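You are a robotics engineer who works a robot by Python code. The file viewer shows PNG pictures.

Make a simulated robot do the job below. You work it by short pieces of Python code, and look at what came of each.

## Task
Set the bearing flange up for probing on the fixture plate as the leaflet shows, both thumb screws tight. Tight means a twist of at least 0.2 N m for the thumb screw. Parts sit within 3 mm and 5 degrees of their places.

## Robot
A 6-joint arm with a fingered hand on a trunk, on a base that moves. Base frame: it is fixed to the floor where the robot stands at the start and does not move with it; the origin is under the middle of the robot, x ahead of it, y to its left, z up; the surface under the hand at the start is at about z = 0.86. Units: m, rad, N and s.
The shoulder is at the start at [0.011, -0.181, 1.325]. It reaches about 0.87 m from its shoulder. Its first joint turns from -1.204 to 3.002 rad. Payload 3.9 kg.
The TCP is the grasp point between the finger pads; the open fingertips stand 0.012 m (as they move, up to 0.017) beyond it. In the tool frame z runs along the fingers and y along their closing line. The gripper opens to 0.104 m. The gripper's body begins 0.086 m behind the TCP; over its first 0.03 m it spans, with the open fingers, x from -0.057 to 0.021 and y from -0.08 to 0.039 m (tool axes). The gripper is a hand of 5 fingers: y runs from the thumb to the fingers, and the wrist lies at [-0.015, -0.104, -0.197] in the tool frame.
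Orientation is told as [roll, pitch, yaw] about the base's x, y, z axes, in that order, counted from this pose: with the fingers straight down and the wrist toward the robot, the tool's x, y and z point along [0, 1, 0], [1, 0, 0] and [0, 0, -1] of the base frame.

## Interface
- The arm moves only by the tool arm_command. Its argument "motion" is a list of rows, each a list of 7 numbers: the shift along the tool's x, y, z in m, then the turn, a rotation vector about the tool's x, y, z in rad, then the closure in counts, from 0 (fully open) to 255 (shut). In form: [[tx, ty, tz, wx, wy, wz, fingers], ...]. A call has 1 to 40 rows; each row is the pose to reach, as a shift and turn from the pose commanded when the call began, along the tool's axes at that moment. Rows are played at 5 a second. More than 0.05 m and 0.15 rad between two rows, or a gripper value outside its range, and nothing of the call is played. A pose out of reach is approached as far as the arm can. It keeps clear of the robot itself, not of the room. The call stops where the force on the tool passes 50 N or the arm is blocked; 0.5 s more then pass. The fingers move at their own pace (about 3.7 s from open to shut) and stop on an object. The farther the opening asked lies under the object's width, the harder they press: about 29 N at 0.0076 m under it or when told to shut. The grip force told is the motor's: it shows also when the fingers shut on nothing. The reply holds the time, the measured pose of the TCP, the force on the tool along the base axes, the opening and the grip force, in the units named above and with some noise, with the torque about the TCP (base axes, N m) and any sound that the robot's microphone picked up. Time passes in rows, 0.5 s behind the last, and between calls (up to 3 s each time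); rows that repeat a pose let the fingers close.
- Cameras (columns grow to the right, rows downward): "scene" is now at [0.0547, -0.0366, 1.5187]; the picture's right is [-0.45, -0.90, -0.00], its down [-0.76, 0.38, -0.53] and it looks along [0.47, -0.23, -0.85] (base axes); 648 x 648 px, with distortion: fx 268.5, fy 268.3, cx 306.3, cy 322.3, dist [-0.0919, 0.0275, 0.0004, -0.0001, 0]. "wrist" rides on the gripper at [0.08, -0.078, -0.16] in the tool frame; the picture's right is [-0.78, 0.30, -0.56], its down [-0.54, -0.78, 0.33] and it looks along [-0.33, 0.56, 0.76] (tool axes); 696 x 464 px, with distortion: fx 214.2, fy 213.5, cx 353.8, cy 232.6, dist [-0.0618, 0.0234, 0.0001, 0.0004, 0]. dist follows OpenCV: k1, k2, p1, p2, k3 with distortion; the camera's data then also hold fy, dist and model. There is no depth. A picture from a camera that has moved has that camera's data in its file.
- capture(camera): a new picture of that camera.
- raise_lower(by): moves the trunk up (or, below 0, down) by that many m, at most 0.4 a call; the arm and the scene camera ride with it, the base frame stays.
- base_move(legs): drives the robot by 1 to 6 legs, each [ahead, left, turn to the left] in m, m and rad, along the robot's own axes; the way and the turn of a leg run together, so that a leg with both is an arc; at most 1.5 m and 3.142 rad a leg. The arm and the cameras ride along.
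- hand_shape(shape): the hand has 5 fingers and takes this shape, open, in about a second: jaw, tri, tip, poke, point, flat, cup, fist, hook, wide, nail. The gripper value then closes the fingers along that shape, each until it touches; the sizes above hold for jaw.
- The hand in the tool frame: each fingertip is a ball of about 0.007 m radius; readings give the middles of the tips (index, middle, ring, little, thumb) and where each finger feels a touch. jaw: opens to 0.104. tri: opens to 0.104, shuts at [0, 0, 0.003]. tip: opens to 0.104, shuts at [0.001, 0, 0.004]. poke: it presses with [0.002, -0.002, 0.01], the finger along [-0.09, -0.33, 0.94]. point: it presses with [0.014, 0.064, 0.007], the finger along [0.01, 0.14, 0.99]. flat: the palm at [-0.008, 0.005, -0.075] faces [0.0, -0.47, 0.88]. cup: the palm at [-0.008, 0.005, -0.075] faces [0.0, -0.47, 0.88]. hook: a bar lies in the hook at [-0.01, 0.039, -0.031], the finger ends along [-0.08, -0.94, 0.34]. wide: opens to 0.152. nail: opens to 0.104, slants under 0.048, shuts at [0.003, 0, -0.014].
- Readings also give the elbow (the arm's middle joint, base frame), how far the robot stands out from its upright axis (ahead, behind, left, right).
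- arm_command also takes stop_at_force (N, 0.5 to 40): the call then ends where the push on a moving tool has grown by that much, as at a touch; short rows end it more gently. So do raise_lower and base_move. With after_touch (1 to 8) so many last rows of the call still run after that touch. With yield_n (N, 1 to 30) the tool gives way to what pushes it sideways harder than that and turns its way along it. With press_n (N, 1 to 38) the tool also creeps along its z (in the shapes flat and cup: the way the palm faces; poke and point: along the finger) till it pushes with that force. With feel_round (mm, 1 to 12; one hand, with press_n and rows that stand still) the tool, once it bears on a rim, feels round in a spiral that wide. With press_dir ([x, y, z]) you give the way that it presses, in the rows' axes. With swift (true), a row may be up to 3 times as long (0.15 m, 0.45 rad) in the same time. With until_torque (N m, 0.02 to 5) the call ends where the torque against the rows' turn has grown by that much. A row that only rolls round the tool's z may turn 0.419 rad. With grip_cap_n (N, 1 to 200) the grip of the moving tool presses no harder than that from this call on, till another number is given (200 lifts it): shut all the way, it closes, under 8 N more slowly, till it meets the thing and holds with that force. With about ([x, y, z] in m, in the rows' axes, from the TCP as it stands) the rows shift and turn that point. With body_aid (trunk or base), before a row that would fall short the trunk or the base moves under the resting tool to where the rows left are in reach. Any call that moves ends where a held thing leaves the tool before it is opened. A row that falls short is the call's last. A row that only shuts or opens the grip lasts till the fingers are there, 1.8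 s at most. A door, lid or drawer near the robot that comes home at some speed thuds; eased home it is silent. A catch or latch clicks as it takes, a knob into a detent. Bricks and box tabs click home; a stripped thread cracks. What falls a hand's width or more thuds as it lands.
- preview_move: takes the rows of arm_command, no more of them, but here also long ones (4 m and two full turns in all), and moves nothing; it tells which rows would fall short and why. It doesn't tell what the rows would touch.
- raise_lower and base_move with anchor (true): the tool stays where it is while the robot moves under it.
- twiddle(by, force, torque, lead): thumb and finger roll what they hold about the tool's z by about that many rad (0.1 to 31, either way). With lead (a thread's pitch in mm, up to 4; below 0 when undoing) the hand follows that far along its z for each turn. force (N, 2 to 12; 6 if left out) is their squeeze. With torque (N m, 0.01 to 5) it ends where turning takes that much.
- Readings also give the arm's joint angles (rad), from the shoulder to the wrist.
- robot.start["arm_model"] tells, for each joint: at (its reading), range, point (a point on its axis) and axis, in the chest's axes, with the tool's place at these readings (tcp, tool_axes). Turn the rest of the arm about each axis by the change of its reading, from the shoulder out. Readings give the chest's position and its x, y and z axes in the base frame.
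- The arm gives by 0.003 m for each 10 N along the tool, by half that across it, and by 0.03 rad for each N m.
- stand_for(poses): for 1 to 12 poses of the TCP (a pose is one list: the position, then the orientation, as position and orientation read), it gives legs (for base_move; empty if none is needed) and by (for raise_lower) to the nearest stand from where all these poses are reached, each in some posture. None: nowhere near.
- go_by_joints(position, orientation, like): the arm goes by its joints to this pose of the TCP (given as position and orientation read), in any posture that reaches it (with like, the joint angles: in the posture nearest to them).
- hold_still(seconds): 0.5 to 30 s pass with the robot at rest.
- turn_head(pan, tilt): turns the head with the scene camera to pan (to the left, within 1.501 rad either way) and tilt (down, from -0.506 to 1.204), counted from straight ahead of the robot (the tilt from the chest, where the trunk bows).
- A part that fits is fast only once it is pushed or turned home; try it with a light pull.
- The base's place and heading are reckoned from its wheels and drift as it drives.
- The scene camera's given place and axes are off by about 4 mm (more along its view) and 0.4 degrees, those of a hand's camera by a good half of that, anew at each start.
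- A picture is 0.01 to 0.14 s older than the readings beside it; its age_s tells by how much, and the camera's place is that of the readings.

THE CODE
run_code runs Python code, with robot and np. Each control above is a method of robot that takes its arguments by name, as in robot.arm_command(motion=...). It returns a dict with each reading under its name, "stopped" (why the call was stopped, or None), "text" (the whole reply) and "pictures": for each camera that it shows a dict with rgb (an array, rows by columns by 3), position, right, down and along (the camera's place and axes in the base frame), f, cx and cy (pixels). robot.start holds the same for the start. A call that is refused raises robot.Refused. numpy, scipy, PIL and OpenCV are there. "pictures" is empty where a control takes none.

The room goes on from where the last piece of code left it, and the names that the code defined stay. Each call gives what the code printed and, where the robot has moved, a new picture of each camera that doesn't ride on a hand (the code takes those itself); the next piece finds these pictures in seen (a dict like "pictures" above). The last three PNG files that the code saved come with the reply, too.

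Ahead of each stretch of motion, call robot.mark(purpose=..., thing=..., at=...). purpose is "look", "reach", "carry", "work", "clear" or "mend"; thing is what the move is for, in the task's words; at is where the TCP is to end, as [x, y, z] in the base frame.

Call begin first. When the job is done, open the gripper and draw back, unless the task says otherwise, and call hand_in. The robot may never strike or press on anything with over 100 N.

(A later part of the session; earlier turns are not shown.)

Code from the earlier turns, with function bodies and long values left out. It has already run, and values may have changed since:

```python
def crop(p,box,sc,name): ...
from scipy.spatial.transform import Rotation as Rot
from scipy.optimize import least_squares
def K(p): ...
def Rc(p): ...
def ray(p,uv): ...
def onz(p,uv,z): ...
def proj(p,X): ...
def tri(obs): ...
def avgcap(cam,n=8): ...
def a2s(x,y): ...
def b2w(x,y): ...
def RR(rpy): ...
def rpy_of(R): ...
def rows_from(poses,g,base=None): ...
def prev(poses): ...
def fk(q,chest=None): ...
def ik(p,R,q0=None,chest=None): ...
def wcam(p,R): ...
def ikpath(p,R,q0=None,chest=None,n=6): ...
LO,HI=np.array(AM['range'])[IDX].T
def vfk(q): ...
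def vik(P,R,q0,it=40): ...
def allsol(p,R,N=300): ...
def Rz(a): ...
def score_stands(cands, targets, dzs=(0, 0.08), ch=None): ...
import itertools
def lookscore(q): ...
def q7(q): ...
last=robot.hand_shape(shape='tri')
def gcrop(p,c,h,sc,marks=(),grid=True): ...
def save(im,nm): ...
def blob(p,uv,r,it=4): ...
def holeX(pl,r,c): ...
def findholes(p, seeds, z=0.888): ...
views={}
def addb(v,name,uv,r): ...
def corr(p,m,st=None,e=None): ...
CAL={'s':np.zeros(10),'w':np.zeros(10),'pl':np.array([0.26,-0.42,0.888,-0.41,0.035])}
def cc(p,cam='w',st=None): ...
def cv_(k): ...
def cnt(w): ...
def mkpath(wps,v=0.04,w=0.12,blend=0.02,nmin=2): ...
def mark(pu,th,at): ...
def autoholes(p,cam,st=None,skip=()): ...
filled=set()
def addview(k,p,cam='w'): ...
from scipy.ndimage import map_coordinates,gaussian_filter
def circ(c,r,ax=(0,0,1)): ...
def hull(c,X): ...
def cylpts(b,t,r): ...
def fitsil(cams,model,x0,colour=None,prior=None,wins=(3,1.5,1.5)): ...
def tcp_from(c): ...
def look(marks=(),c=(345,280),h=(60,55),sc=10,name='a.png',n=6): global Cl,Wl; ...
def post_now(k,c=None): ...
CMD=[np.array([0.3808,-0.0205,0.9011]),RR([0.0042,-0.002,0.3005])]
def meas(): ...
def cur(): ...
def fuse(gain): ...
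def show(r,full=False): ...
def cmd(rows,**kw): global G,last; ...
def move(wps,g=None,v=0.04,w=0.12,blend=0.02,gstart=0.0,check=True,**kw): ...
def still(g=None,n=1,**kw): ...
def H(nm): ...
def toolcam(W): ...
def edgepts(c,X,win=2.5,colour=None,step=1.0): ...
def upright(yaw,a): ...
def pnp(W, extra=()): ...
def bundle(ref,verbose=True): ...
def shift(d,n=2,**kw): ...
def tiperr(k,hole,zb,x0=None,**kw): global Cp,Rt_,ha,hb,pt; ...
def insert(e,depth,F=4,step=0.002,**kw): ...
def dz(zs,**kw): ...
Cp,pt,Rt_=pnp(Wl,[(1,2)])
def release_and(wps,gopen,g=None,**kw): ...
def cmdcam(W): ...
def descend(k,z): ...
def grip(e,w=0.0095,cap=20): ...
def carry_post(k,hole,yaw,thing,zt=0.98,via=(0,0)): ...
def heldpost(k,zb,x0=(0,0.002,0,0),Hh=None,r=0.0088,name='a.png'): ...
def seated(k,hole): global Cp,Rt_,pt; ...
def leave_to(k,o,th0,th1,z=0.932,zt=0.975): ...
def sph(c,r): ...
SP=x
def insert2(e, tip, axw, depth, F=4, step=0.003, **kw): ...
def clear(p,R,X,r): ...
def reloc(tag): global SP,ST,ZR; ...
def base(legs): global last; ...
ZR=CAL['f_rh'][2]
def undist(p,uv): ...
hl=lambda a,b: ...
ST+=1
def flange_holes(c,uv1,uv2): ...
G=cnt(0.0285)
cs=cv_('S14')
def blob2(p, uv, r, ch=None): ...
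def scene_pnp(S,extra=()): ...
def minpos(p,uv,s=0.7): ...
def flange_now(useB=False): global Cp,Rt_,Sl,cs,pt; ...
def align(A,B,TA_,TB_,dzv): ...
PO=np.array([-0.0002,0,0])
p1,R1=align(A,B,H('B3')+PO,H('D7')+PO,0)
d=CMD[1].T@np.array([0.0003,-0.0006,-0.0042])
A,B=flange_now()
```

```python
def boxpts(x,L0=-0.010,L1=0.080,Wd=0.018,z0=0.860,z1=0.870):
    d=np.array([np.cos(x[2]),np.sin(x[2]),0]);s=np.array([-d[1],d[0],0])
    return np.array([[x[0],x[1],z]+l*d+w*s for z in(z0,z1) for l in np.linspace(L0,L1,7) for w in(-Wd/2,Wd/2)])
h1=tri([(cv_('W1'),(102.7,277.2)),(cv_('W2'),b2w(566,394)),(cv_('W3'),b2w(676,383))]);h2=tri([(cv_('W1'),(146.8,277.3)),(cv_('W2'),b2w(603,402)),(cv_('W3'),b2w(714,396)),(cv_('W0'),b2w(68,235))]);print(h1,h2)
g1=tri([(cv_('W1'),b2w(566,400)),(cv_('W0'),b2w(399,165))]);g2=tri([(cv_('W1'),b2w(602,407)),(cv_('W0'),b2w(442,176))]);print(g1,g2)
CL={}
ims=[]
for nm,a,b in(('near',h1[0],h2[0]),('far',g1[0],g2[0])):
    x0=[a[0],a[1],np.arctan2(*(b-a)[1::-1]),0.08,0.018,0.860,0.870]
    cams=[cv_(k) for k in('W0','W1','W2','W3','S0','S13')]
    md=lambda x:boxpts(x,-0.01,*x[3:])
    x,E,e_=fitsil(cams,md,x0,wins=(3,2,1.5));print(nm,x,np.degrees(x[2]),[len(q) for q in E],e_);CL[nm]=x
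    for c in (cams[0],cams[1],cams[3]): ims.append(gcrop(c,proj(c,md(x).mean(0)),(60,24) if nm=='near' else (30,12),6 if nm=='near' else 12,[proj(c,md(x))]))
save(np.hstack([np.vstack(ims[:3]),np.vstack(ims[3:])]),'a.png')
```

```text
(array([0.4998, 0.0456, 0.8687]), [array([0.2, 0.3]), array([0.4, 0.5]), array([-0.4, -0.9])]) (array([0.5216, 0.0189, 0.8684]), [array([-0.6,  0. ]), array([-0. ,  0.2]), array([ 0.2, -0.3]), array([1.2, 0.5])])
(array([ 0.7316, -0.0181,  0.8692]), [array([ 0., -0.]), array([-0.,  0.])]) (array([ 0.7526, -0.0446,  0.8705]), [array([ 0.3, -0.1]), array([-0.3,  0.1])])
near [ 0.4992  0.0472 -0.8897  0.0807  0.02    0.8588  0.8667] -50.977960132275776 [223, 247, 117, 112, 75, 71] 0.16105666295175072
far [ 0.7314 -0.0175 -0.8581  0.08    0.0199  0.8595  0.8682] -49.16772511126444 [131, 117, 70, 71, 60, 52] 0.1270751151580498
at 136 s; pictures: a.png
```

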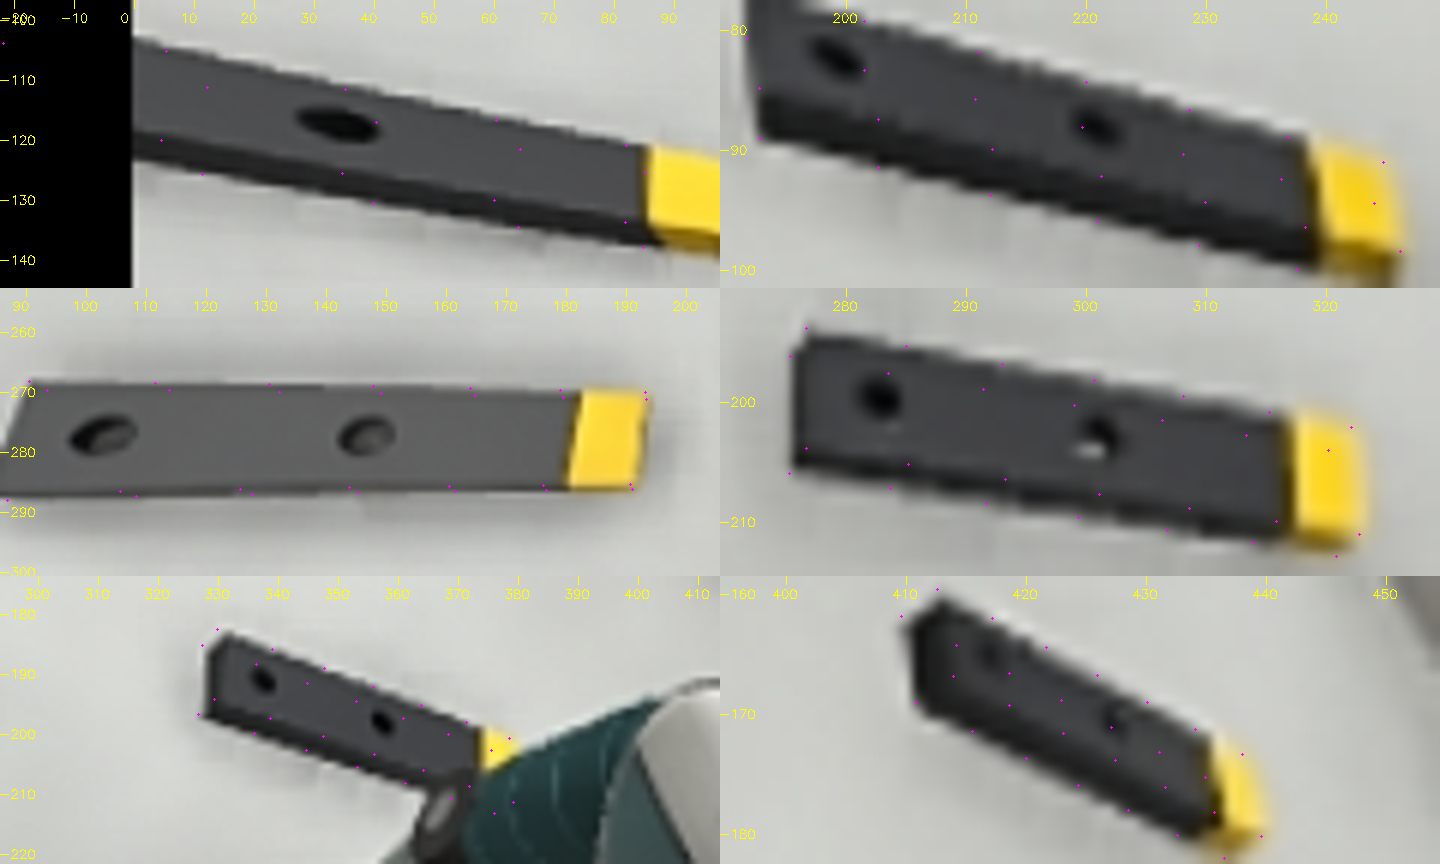

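```python
def cmid(x): return np.array([x[0]+0.035*np.cos(x[2]),x[1]+0.035*np.sin(x[2]),0.870])
LO_=LO.copy();LO[1]=-0.24
c=[k for k in itertools.product(np.arange(-0.3,0.25,0.025),np.arange(-0.1,0.5,0.025),np.arange(-0.3,0.41,0.1)) if 0.918*k[0]-0.395*k[1]<-0.01]
aB=CAL['pl'][3]
T=[(cmid(CL['near']),[CL['near'][2]+np.pi/2]),(H('B2')+[0,0,0.05],[aB]),(cmid(CL['far']),[CL['far'][2]]),(H('D8')+[0,0,0.05],[aB+np.pi/2]),(cmid(CL['far']),[CL['far'][2]+np.pi/2]),(cmid(CL['near']),[CL['near'][2]])]
sc,by=score_stands(c,T,dzs=(0,0.1));c=np.array(c)
for name,cols in(('near+B',[0,1]),('near',[0]),('B',[1]),('farL',[2]),('D',[3]),('farA',[4])):
    print(name)
    for i in np.argsort(-sc[:,cols].min(1))[:3]: print('  ',c[i].round(3),sc[i].round(3))
    z=np.abs(c[:,2])<1e-6
    for i in np.argsort(-np.where(z,sc[:,cols].min(1),-9))[:2]: print('  h0',c[i].round(3),sc[i].round(3))
```

```text
near+B
   [-0.05   0.275 -0.3  ] [ 0.063  0.061 -0.51  -0.224 -0.202 -0.136]
   [-0.025  0.35  -0.3  ] [ 0.059  0.055 -0.423 -0.282 -0.197 -0.024]
   [-0.05  0.3  -0.3 ] [ 0.053  0.065 -0.529 -0.245 -0.207 -0.096]
  h0 [-0.125  0.075  0.   ] [ 0.024  0.022 -0.604 -0.009 -0.194 -0.15 ]
  h0 [-0.15   0.125  0.   ] [ 0.013  0.016 -0.627 -0.149 -0.215 -0.233]
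near
   [-0.075 -0.025  0.4  ] [ 0.14  -0.178 -0.114 -0.198 -0.089 -0.028]
   [-0.075  0.025  0.3  ] [ 0.138 -0.177 -0.119 -0.142 -0.101 -0.041]
   [-0.075  0.05   0.3  ] [ 0.137 -0.184 -0.117 -0.224 -0.101 -0.012]
  h0 [-0.025  0.175  0.   ] [ 0.135 -0.29  -0.109 -0.154 -0.112 -0.089]
  h0 [-0.025  0.2    0.   ] [ 0.133 -0.296 -0.096 -0.159 -0.115 -0.05 ]
B
   [-0.225  0.1   -0.3  ] [-0.205  0.14  -0.779 -0.142 -0.356 -0.511]
   [-0.25  0.05 -0.2 ] [-0.194  0.139 -0.551 -0.121 -0.352 -0.512]
   [-0.3  -0.05  0.  ] [-0.177  0.139 -0.824 -0.053 -0.361 -0.613]
  h0 [-0.3  -0.05  0.  ] [-0.177  0.139 -0.824 -0.053 -0.361 -0.613]
  h0 [-0.3   -0.025  0.   ] [-0.165  0.138 -0.848 -0.086 -0.358 -0.305]
farL
   [0.125 0.325 0.3  ] [-0.205 -0.606  0.101 -0.32   0.048  0.03 ]
   [0.1   0.275 0.4  ] [-0.28  -0.642  0.1   -0.292  0.058  0.045]
   [0.15  0.375 0.2  ] [-0.176 -0.646  0.099 -0.334  0.026 -0.005]
  h0 [0.15  0.375 0.   ] [-0.018 -0.543  0.079 -0.341 -0.026  0.078]
  h0 [0.175 0.45  0.   ] [-0.054 -0.521  0.074 -0.405 -0.067  0.029]
D
   [-0.125 -0.1   -0.2  ] [-0.423 -0.245 -0.755  0.088 -0.337 -0.575]
   [-0.125 -0.075 -0.2  ] [-0.374 -0.15  -0.556  0.085 -0.316 -0.539]
   [-0.175 -0.1   -0.1  ] [-0.263 -0.105 -0.53   0.083 -0.301 -0.475]
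  h0 [-0.2 -0.1  0. ] [-0.188 -0.013 -0.528  0.073 -0.283 -0.492]
  h0 [-0.225 -0.1    0.   ] [-0.189  0.002 -0.948  0.071 -0.305 -0.561]
farA
   [0.075 0.2   0.4  ] [-0.172 -0.587  0.092 -0.177  0.065  0.079]
   [0.1   0.275 0.4  ] [-0.28  -0.642  0.1   -0.292  0.058  0.045]
   [0.075 0.225 0.4  ] [-0.251 -0.589  0.091 -0.225  0.058  0.061]
  h0 [0.125 0.325 0.   ] [ 0.055 -0.549  0.067 -0.169 -0.022  0.101]
  h0 [0.075 0.2   0.   ] [ 0.091 -0.294 -0.016 -0.132 -0.022 -0.123]
at 136 s; pictures: none, as the robot has not moved
```

```python
def standnow():
    a=np.arctan2(last['chest axes'][0][1],last['chest axes'][0][0]);p=np.array(last['chest position'])-Rz(a)@[-0.0265,0.0005,0];return np.array([p[0],p[1],a])
def leg_to(s):
    s0=standnow();th=s[2]-s0[2];d=Rz(-s0[2])[:2,:2]@(np.array(s[:2])-s0[:2])
    if abs(th)>1e-3: d=np.linalg.solve(np.array([[np.sin(th),-(1-np.cos(th))],[1-np.cos(th),np.sin(th)]])/th,d)
    return [float(d[0]),float(d[1]),float(th)]
def pre(p,R,s):
    s0=standnow();Q=Rz(s0[2]-s[2]);return Q@(np.array(p)-[s[0],s[1],0])+[s0[0],s0[1],0],Q@R
sN=[-0.05,0.28,-0.3];RN=RR([0,0,CL['near'][2]+np.pi/2])@Rot.from_rotvec([-0.03,0,0]).as_matrix()
print('thumb,finger z',(RN@[0,-0.016,0.002])[2],(RN@[0,0.016,0.003])[2])
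pN=cmid(CL['near']);p1,R1=pre(np.r_[pN[:2],1.0],RN,sN);print(standnow(),leg_to(sN),p1)
p_,R_=cur();mark('clear','bearing flange',p_+[0,0,0.06]);cmd([[0,0,-0.001,0,0,0,cnt(0.045)],[0,0,-0.001,0,0,0,cnt(0.058)]])
mark('reach','clamp',pN)
move([(np.r_[p_[:2],0.995],R_),(p1,R1)],g=cnt(0.036),gstart=0.4)
base([leg_to(sN)]);print(standnow())
```

```text
thumb,finger z -0.002479028070737906 -0.0025187220980070323
[-0.2406  0.0497  0.0083] [0.15572170935436647, 0.2565500216503888, -0.308299809412211] [ 0.3826 -0.0247  1.    ]
t 139.3 p [0.2609, -0.4164, 0.9331] o [0.002, -0.002, 0.765] F [0.1, -0.5, 1.4] M [0.04, 0.0, -0.03] w 0.0575 gf 0.0 stop None
    meas-cmd mm [-0.6 -0.3  0.1] mrad [-0.3 -0.3  0.9]
t 143.4 p [0.3847, -0.0243, 0.9979] o [-0.002, -0.024, 0.98] F [0.5, -0.3, 0.9] M [0.0, 0.01, 0.01] w 0.0349 gf 0.1 stop None
    meas-cmd mm [ 2.2  0.3 -3.3] mrad [ -6.3   1.7 -10.4]
t 145.9 p [0.5247, 0.0253, 0.9983] o [-0.001, -0.027, 0.685] F [-0.2, 0.2, 0.7] M [-0.05, -0.02, -0.03] w 0.0349 gf 0.0 stop None
[-0.049, 0.2882, -0.298] [-0.0708, 0.2943, 1.323] [0.956, -0.2932, -0.0055]
[-0.0456  0.2861 -0.2976]
at 146 s; pictures: scene
```

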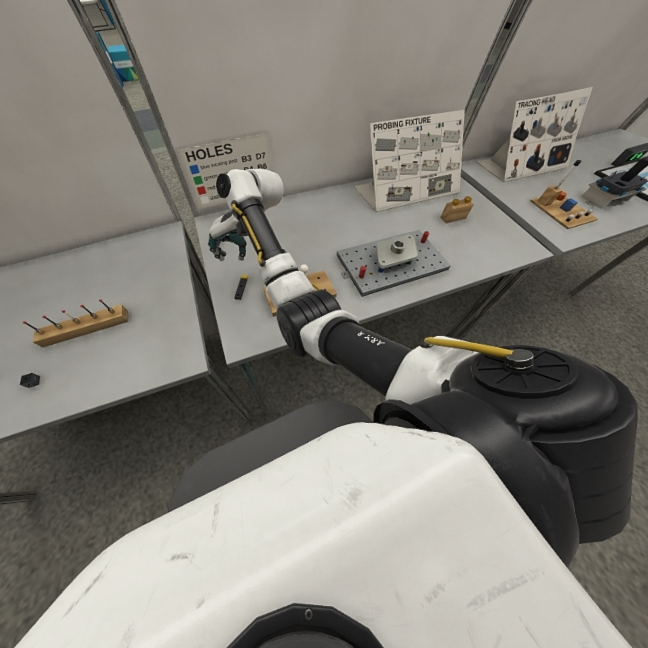

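```python
ST+=1
for r_ in(1,2,3):
    for c_ in range(2,7): filled.add((r_,c_))
W15,_=avgcap('wrist');S15,_=avgcap('scene');C15=cmdcam(W15)
move([(np.r_[pN[:2],0.90],RN)],v=0.03)
look(n=8);C16=cmdcam(Wl);x0=CL['near'].copy();x0[3:]=[0.08,0.02,0.8592,0.868]
md=lambda x:boxpts(x,-0.01,*x[3:])
x,E,e_=fitsil([C15,C16],md,x0,prior=np.array([.005,.005,.05,.0007,.0005,.002,.002]),wins=(3,2,1.5));print(x,[len(q) for q in E],e_)
save(gcrop(Wl,(335,275),(70,60),10,[proj(C16,md(x))]),'a.png');print(last['fingertips'],last['joint angles'])
```

```text
t 147.6 p [0.5207, 0.0203, 0.9003] o [-0.001, -0.027, 0.686] F [-0.6, -0.5, 0.5] M [-0.02, 0.0, 0.0] w 0.0349 gf 0.1 stop None
    meas-cmd mm [-0.3 -0.1 -0.2] mrad [-2.5  2.1  3.1]
tcp [0.5212 0.0196 0.8992] [-0.0002 -0.0266  0.6824]
[ 0.4965  0.0473 -0.8922  0.0801  0.0201  0.8593  0.871 ] [32, 38] 0.216454097572921
[[0.0088, 0.0243, 0.0044], [-0.0089, 0.0248, 0.0041], [-0.0254, -0.0071, -0.055], [-0.037, -0.0088, -0.0622], [0.0004, -0.0261, 0.0037]] [0.764, -0.089, 0.0, 0.976, 0.475, -1.332, -0.953]
at 148 s; pictures: scene, a.png
```

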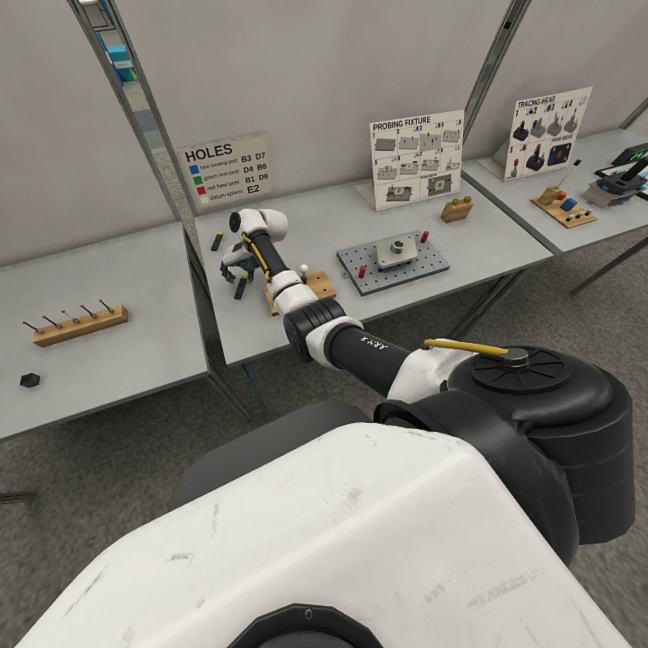

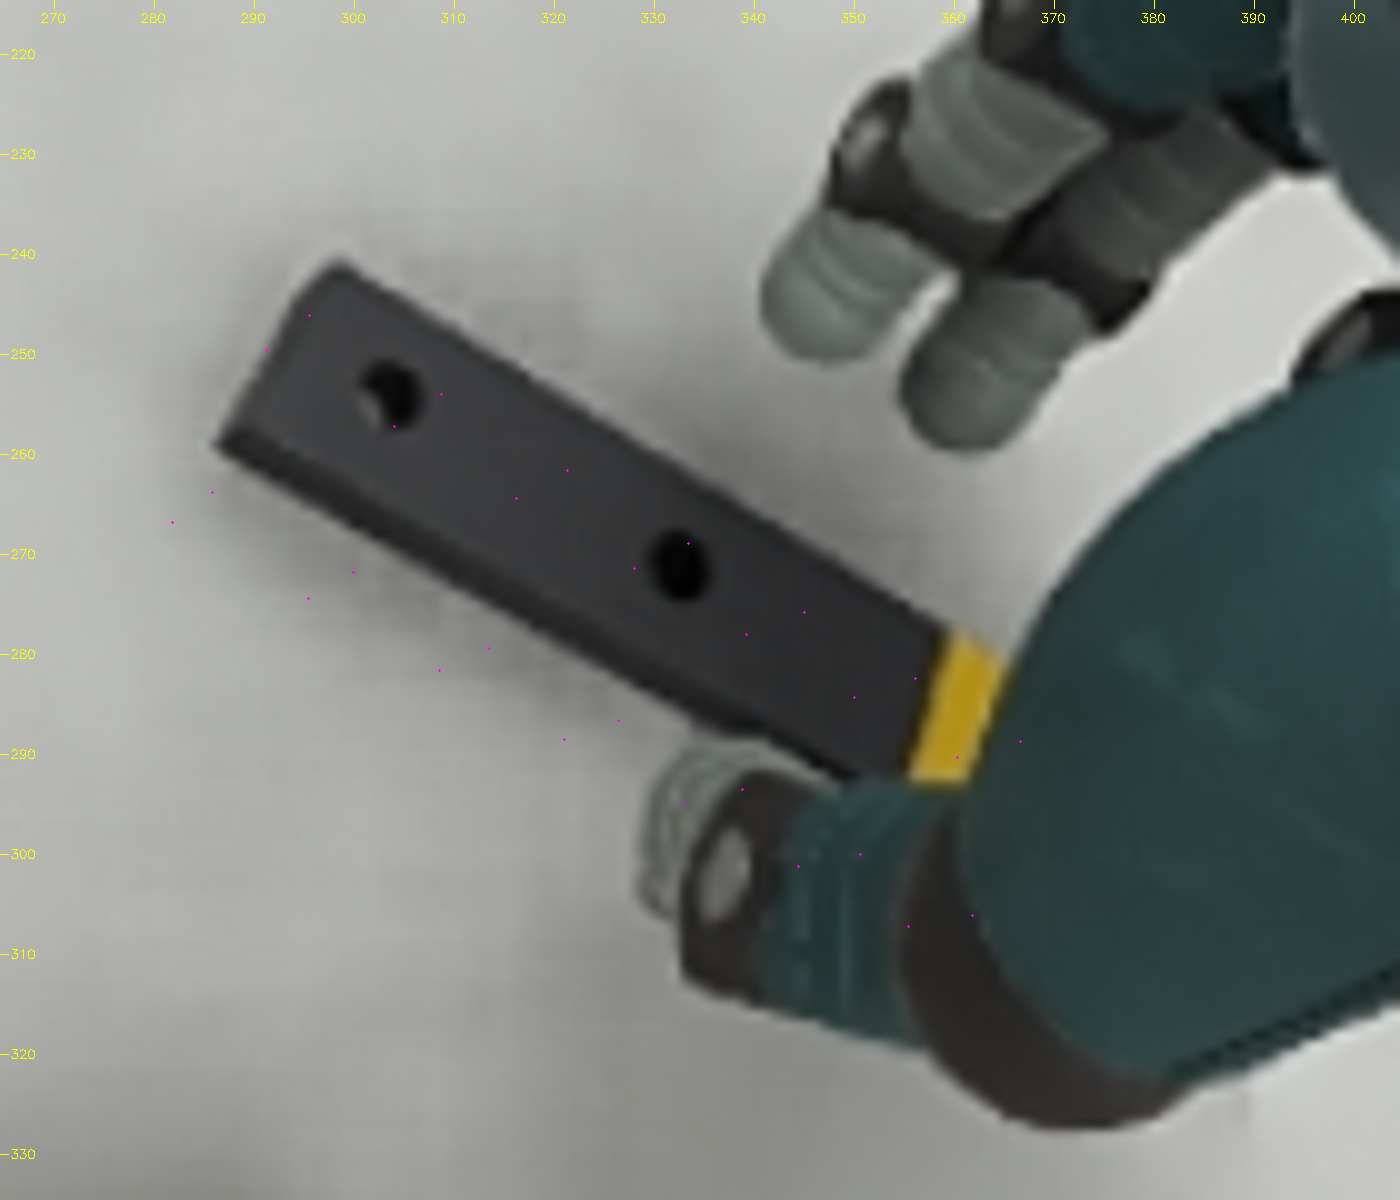

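```python
a=onz(C16,(303.8,254.2),0.868);b=onz(C16,(332.7,271.2),0.868);print(a,b,np.linalg.norm(a-b))
x0=np.array([a[0],a[1],np.arctan2(*(b-a)[1::-1]),0.08,0.02,0.8592,0.868])
x,E,e_=fitsil([C15,C16],md,x0,prior=np.array([.005,.005,.05,.0007,.0005,.002,.002]),wins=(3,2,1.5));print(x,[len(q) for q in E],e_)
x2,E,e_=fitsil([C16],md,x0,prior=np.array([.005,.005,.05,.0007,.0005,.002,.002]),wins=(3,2,1.5));print(x2,[len(q) for q in E],e_)
save(np.hstack([gcrop(Wl,(335,275),(60,50),6,[proj(C16,md(x))]),gcrop(W15,proj(C15,md(x).mean(0)),(48,50),6,[proj(C15,md(x))])]),'a.png')
addview('S15',S15,'s');c=scene_pnp(S15);print(c['position']-cc(S15,'s')['position'])
save(gcrop(S15,(392,262),(65,40),10,[proj(cc(S15,'s'),[holeX(CAL['pl'],r,k) for r in range(5) for k in range(9)])]),'b.png')
```

```text
[0.5042 0.0515 0.868 ] [0.5263 0.0244 0.868 ] 0.035010009078412764
[ 0.5019  0.052  -0.8866  0.0801  0.0195  0.8614  0.8708] [158, 162] 0.08767280899081699
[ 0.5031  0.0525 -0.887   0.08    0.02    0.8589  0.8681] [165] 0.0806462920838313
S15 22 holes
scene n 22 0.14
[-0.0013 -0.002   0.0003]
at 148 s; pictures: a.png, b.png
```

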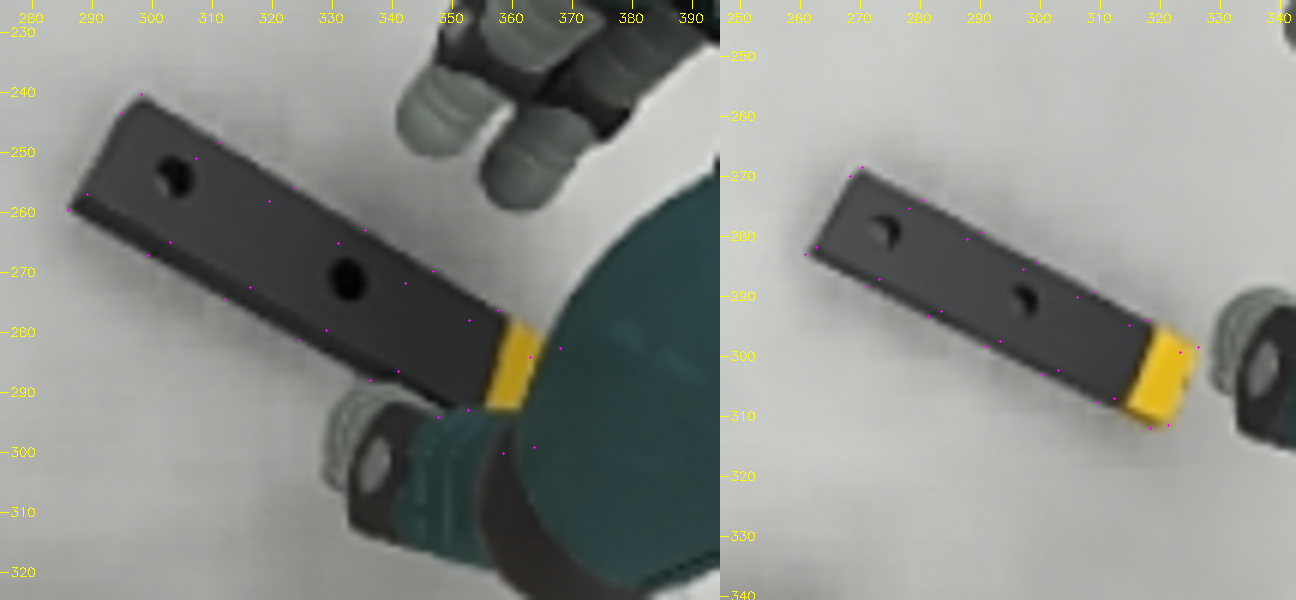

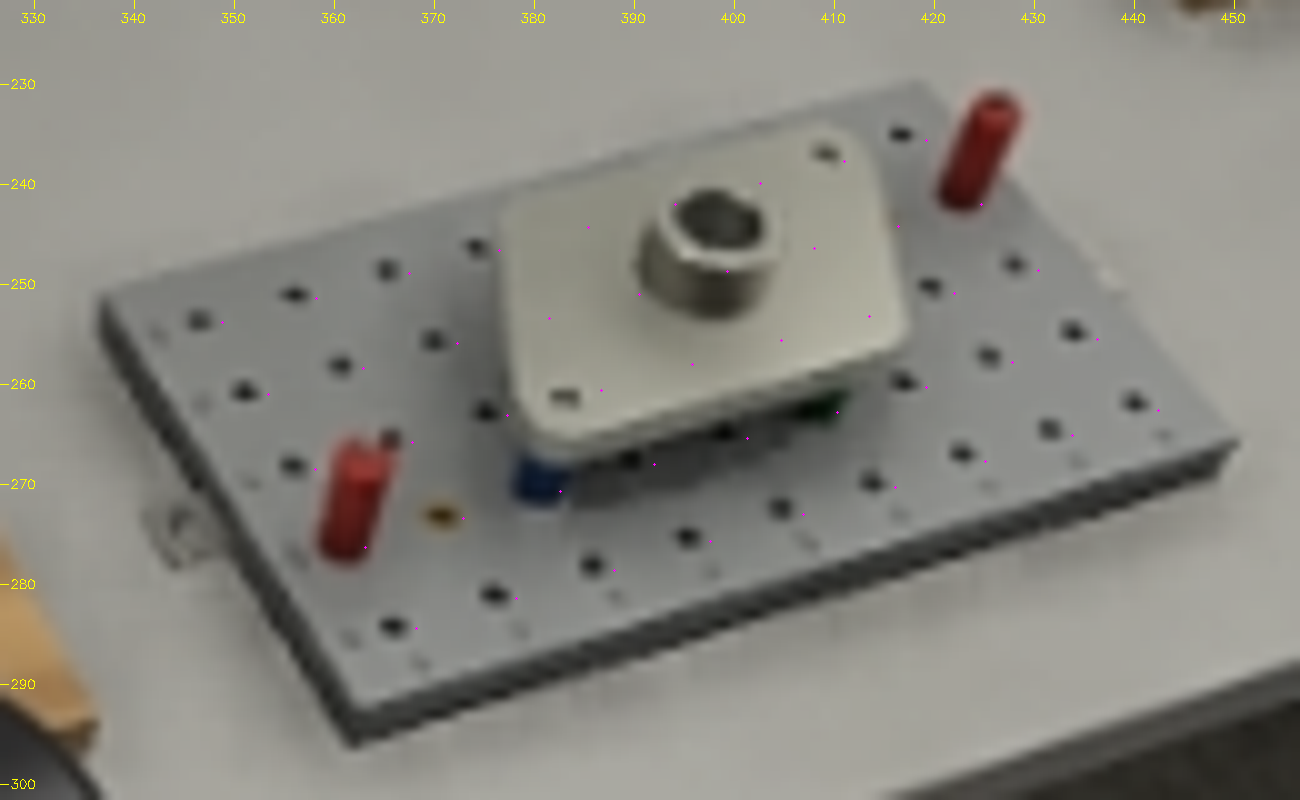

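```python
def rebundle():
    global ZR
    pl0=CAL['pl'].copy();bundle(ST,False);pl1=CAL['pl'];print('plate change',pl1-pl0)
    tr=lambda X:Rz(pl1[3]-pl0[3])@(np.array(X)-pl0[:3])+pl1[:3]
    SP[:3]=tr(SP[:3]);ZR=CAL['f_rh'][2]
    for k in CL: CL[k][:2]=tr([*CL[k][:2],0.87])[:2];CL[k][2]+=pl1[3]-pl0[3]
views['S15']['h']=findholes(S15,{(0,0):(366,284.3),(0,8):(440.2,261.8),(4,0):(346.5,253.5),(4,8):(416.8,235)},0.88)
views['S15']['h']={k:v for k,v in views['S15']['h'].items() if k not in filled and not(k[0]==4 and 3<=k[1]<=7) and k!=(2,1)}
rebundle()
e=CMD[0]+CMD[1]@[0,0.0003,0.003]-b;print(e)
p_,R_=cur();p1=p_-[e[0],e[1],0]
zs=[0.893,0.885,0.879,0.875,0.873,0.8715,0.870,0.8685,0.867]
cmd(rows_from([(np.r_[p1[:2],z],R_) for z in zs],G),stop_at_force=2.5)
look();print(last['fingertips'])
```

```text
w [ 0.0012  0.0015 -0.0005  0.0012 -0.001  -0.0012 -0.001  -0.7632 -0.609  -0.0001] +- [0.0004 0.0004 0.0013 0.0013 0.0017 0.0011 0.0019 0.3468 0.2501 0.0004]
pl [ 0.2603 -0.4153  0.8795 -0.4052  0.035 ] +- [0.0033 0.002  0.0011 0.0049 0.    ]
S14 30 rms 0.1 [ 0.0001 -0.0002  0.0001  0.0002 -0.0008 -0.0011]
S15 21 rms 0.1 [-0.0015 -0.0012  0.0003 -0.0006  0.0009 -0.0071]
tool [[0.38, 0.01], [-1.32, 0.05], [-1.37, -0.04], [-0.01, 0.0]]
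plate change [ 0.     -0.     -0.     -0.0001 -0.    ]
[-0.0048 -0.0041  0.029 ]
t 150.1 p [0.5248, 0.024, 0.8732] o [-0.001, -0.027, 0.686] F [0.0, 0.9, 0.3] M [0.0, 0.0, 0.02] w 0.0353 gf 0.0 stop stopped in row 8: the force on the tool changed by as much as was asked; the commanded pose now lies on the row's line, as far along as the tool got
    stopped in row 8: the force on the tool changed by as much as was asked; the commanded pose now lies on the row's line, as far along as the tool got
    meas-cmd mm [-1.  -0.4  5.5] mrad [-2.4  0.5  2.3]
tcp [0.5252 0.0235 0.8718] [-0.0024 -0.0276  0.6823]
[[0.0088, 0.0243, 0.0044], [-0.0089, 0.0248, 0.0041], [-0.0254, -0.0071, -0.055], [-0.037, -0.0088, -0.0622], [0.0004, -0.0261, 0.0037]]
at 150 s; pictures: scene, a.png
```

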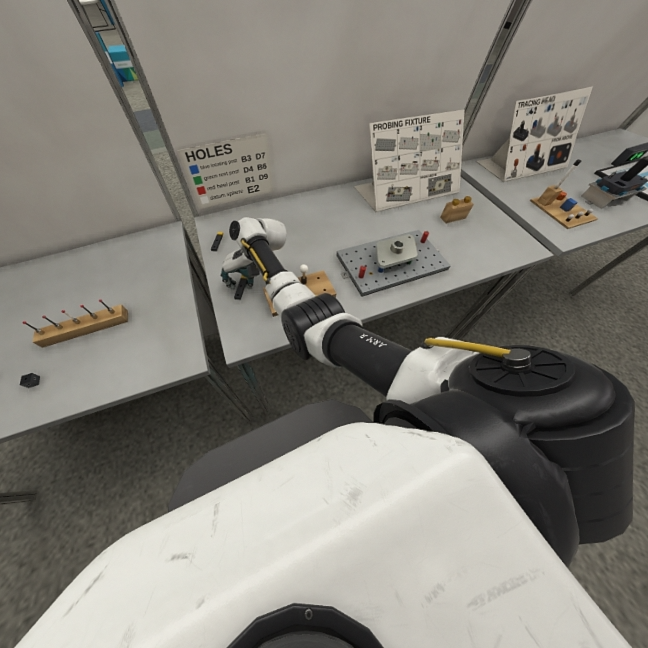

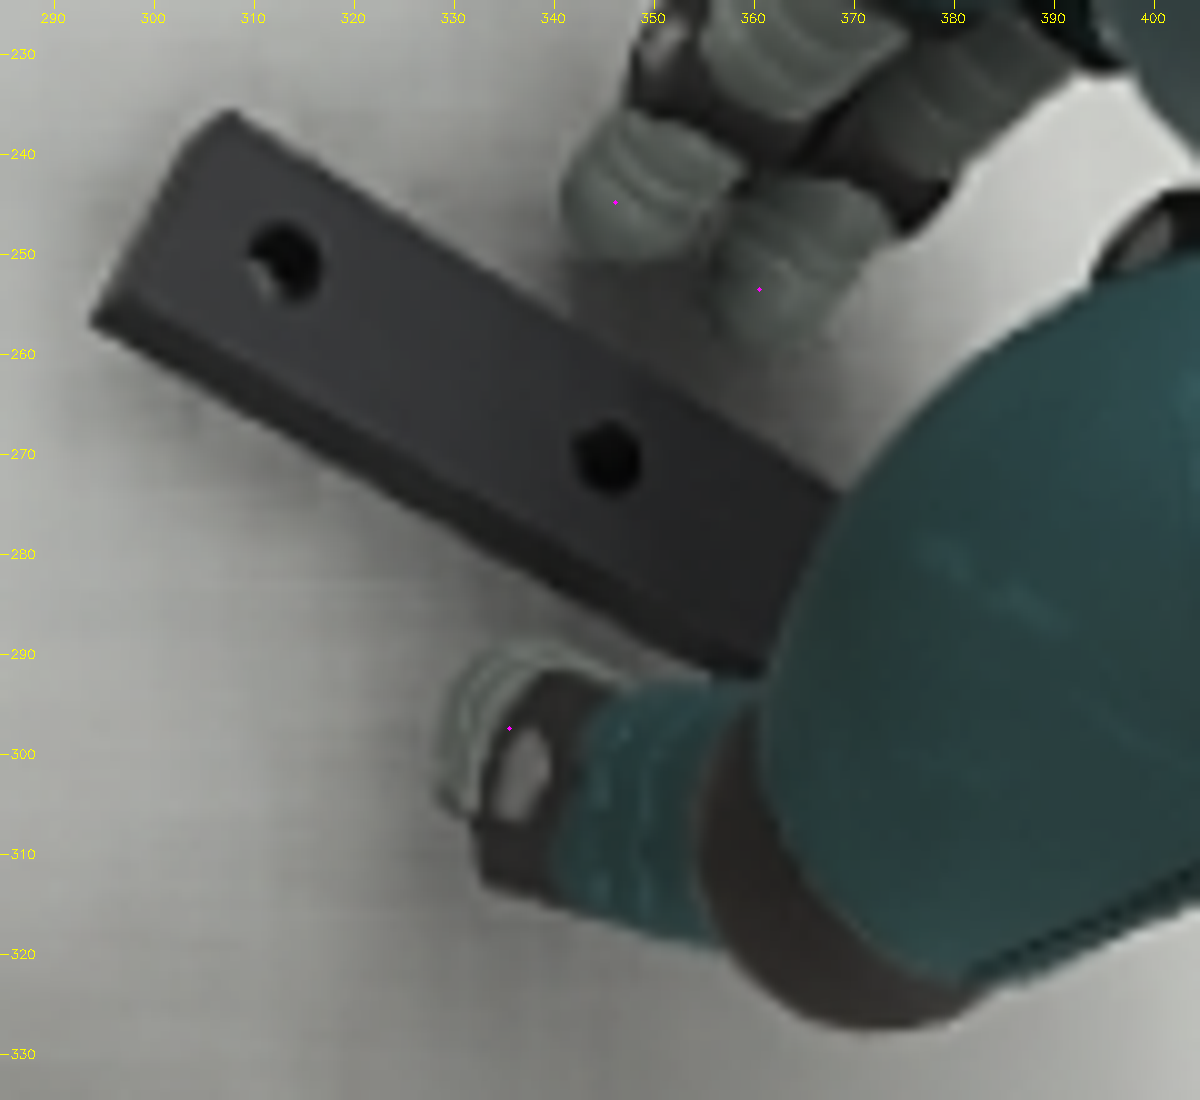

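```python
import types
co=bundle.__code__;print([k for k in co.co_consts if isinstance(k,tuple) and len(k)==4])
bundle.__code__=co.replace(co_consts=tuple((.2,.2,.0007,.3) if k==(.01,.01,.0007,.015) else k for k in co.co_consts))
rebundle()
def closeflat(dzv,w,cap=20,d=(0,0,0),w0=None):
    v=CMD[1].T@np.array([0,0,dzv])+d;w0=w0 or w+0.014
    cmd([[*v,0,0,0,cnt(w0)],[*v,0,0,0,cnt(w)],[*v,0,0,0,cnt(w)],[*v,0,0,0,cnt(w)]],grip_cap_n=cap);print(last['fingertips'])
closeflat(-0.0015,0.0125)
look(name='b.png');WC0=Wl;CC0=cur()
mark('carry','clamp',H('B2')+[0,0,0.051])
dz([0.003,0.008,0.016,0.026,0.034])
look();print(last['fingertips'])
```

```text
[(0.01, 0.01, 0.0007, 0.015), ('loss', 'f_scale', 'x_scale', 'max_nfev')]
w [ 0.0012  0.0015 -0.0005  0.0012 -0.001  -0.0011 -0.001  -0.7642 -0.608  -0.0001] +- [0.0004 0.0004 0.0013 0.0013 0.0017 0.0011 0.0019 0.3465 0.2499 0.0004]
pl [ 0.2604 -0.4153  0.8795 -0.4053  0.035 ] +- [0.0047 0.0024 0.0011 0.0071 0.    ]
S14 30 rms 0.1 [ 0.0001 -0.0002  0.0001  0.0002 -0.0008 -0.0009]
S15 21 rms 0.1 [-0.0013 -0.0012  0.0002 -0.0006  0.0008 -0.0072]
tool [[0.37, 0.02], [-1.33, 0.05], [-1.37, -0.04], [-0.01, 0.0]]
plate change [ 0.     -0.     -0.     -0.0001 -0.    ]
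t 151.3 p [0.5262, 0.0253, 0.8717] o [-0.001, -0.027, 0.686] F [0.7, 0.5, 1.5] M [0.0, 0.01, 0.01] w 0.0215 gf 20.5 stop None
    mean force: [0.26, 0.22, 0.88]
    touch: [[0.0079, 0.0115, 0.0027], [-0.009, 0.0123, 0.0016], -, -, [0.0006, -0.008, 0.001]]
    meas-cmd mm [ 1.   1.3 -0.1] mrad [0.6 0.2 0.8]
[[0.0083, 0.0159, 0.003], [-0.0087, 0.0172, 0.0026], [-0.0238, -0.0069, -0.0631], [-0.0365, -0.0079, -0.0686], [0.001, -0.0127, 0.0002]]
tcp [0.5259 0.0248 0.87  ] [-0.0011 -0.028   0.6838]
t 152.8 p [0.5245, 0.0237, 0.9047] o [-0.001, -0.027, 0.686] F [0.3, 0.2, -0.3] M [-0.01, 0.0, 0.0] w 0.0159 gf 10.1 stop None
    touch: [[0.0081, 0.0076, 0.0048], [-0.009, 0.0078, 0.004], -, -, [-0.0046, -0.0105, 0.0096]]
    meas-cmd mm [-0.3 -0.2 -0.4] mrad [ 0.3 -0.1 -0.6]
tcp [0.5254 0.024  0.9045] [-0.0017 -0.0283  0.6814]
[[0.008, 0.0123, 0.0026], [-0.0092, 0.0122, 0.0025], [-0.0247, -0.004, -0.0658], [-0.0368, -0.0049, -0.071], [-0.0002, -0.0107, 0.0012]]
at 153 s; pictures: scene, b.png, a.png
```

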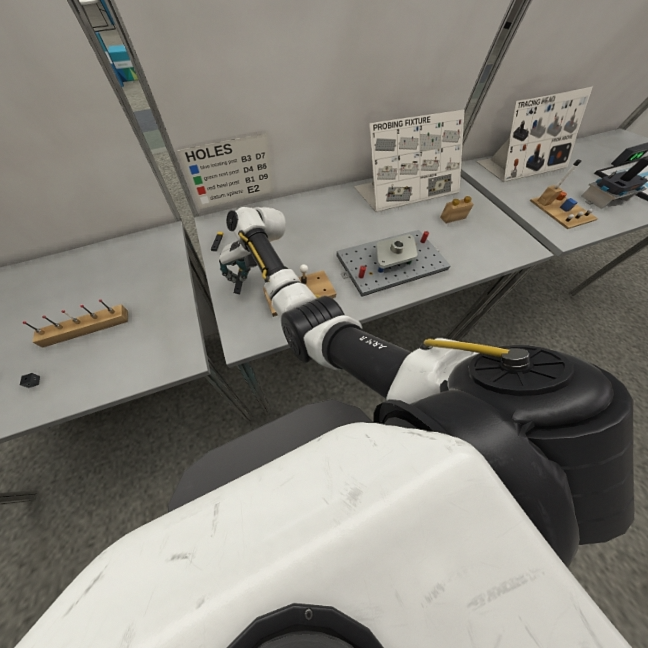

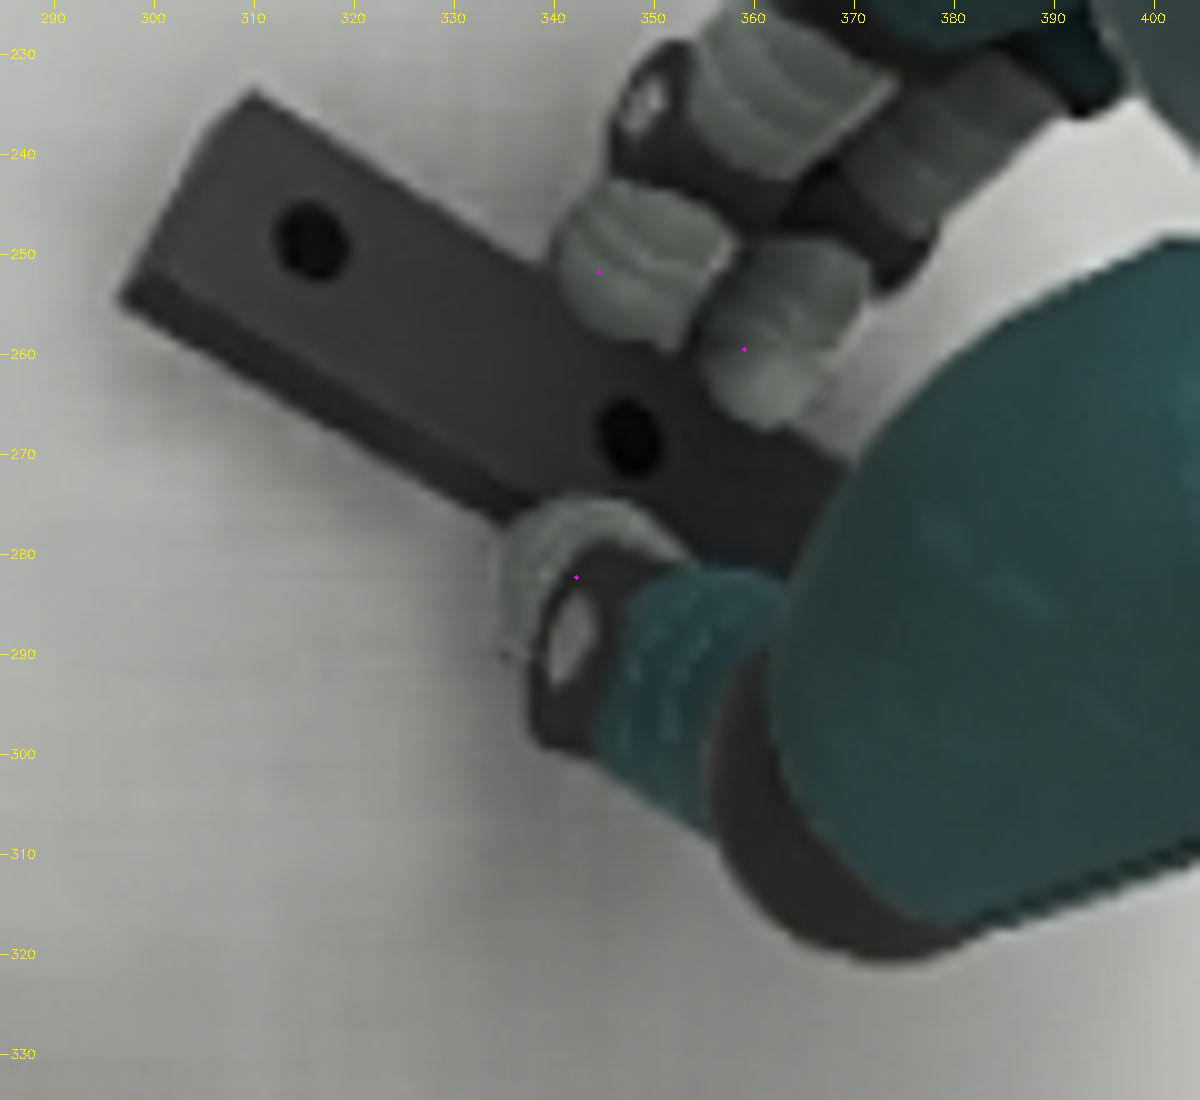

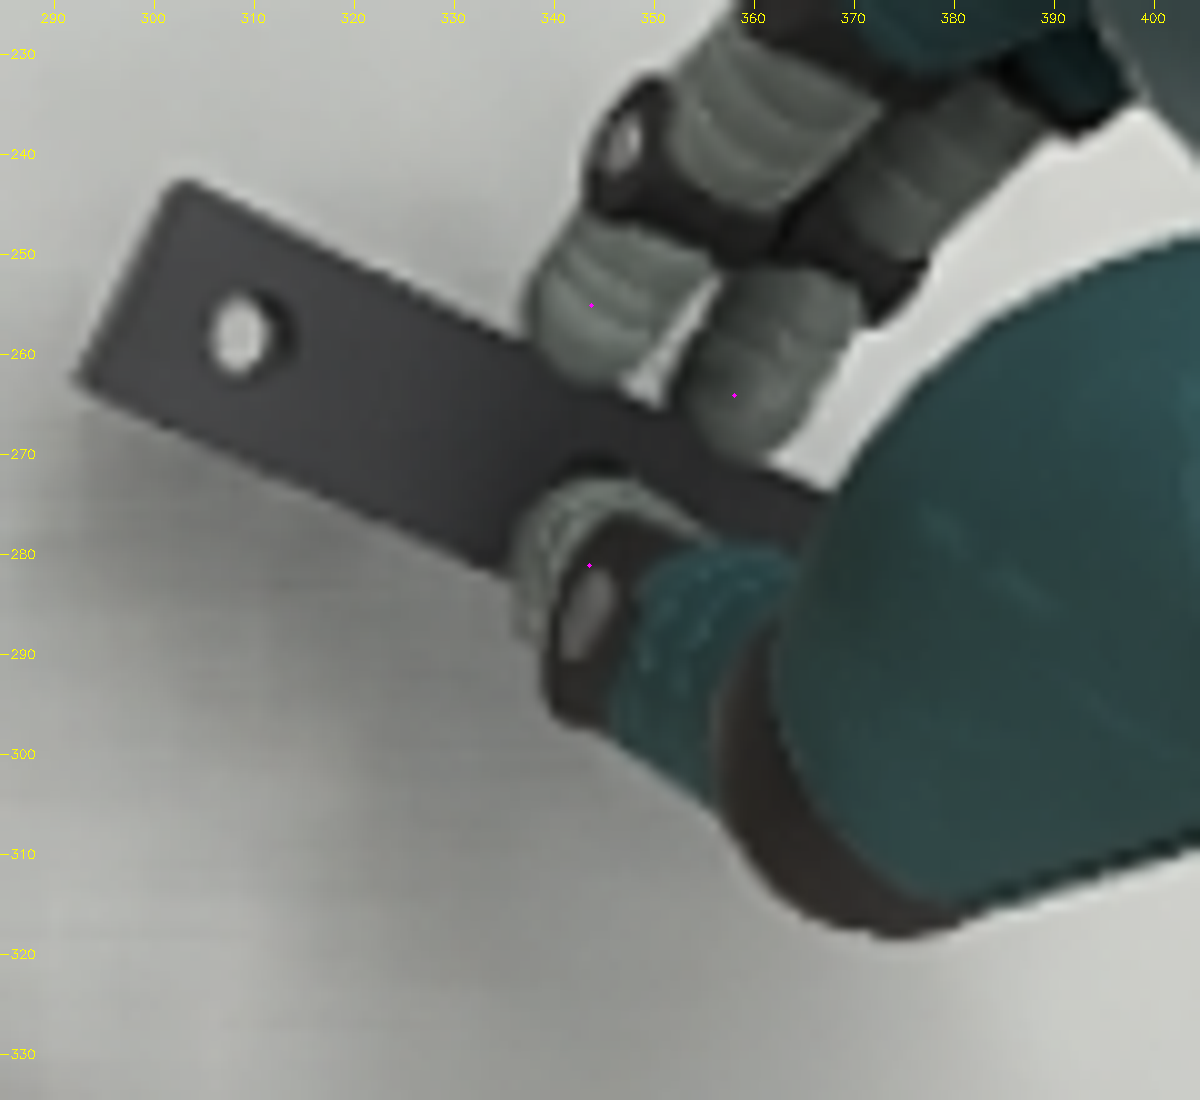

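```python
mark('mend','clamp',[*CMD[0][:2],0.878])
p_,R_=cur()
cmd(rows_from([(np.r_[p_[:2],z],R_) for z in (0.899,0.893,0.888,0.884,0.882,0.880,0.878,0.876)],G),stop_at_force=2.5)
look();print(last['fingertips'])
```

```text
t 154.7 p [0.5266, 0.023, 0.8796] o [-0.001, -0.027, 0.686] F [0.1, 0.3, 0.9] M [0.01, 0.0, -0.01] w 0.0119 gf 0.0 stop stopped in row 7: the held thing left the tool; the commanded pose is now the measured one
    touch: [-, -, -, -, [0.001, -0.011, 0.01]]
    stopped in row 7: the held thing left the tool; the commanded pose is now the measured one
    meas-cmd mm [ 0.6 -1.1  3.1] mrad [-0.3  1.2 -0.1]
tcp [0.525  0.0227 0.8786] [-0.0009 -0.0257  0.6822]
[[0.009, 0.0136, 0.0037], [-0.0094, 0.0129, 0.003], [-0.0254, -0.0074, -0.0551], [-0.0372, -0.0077, -0.0621], [0.0, -0.014, 0.0031]]
at 155 s; pictures: scene, a.png
```

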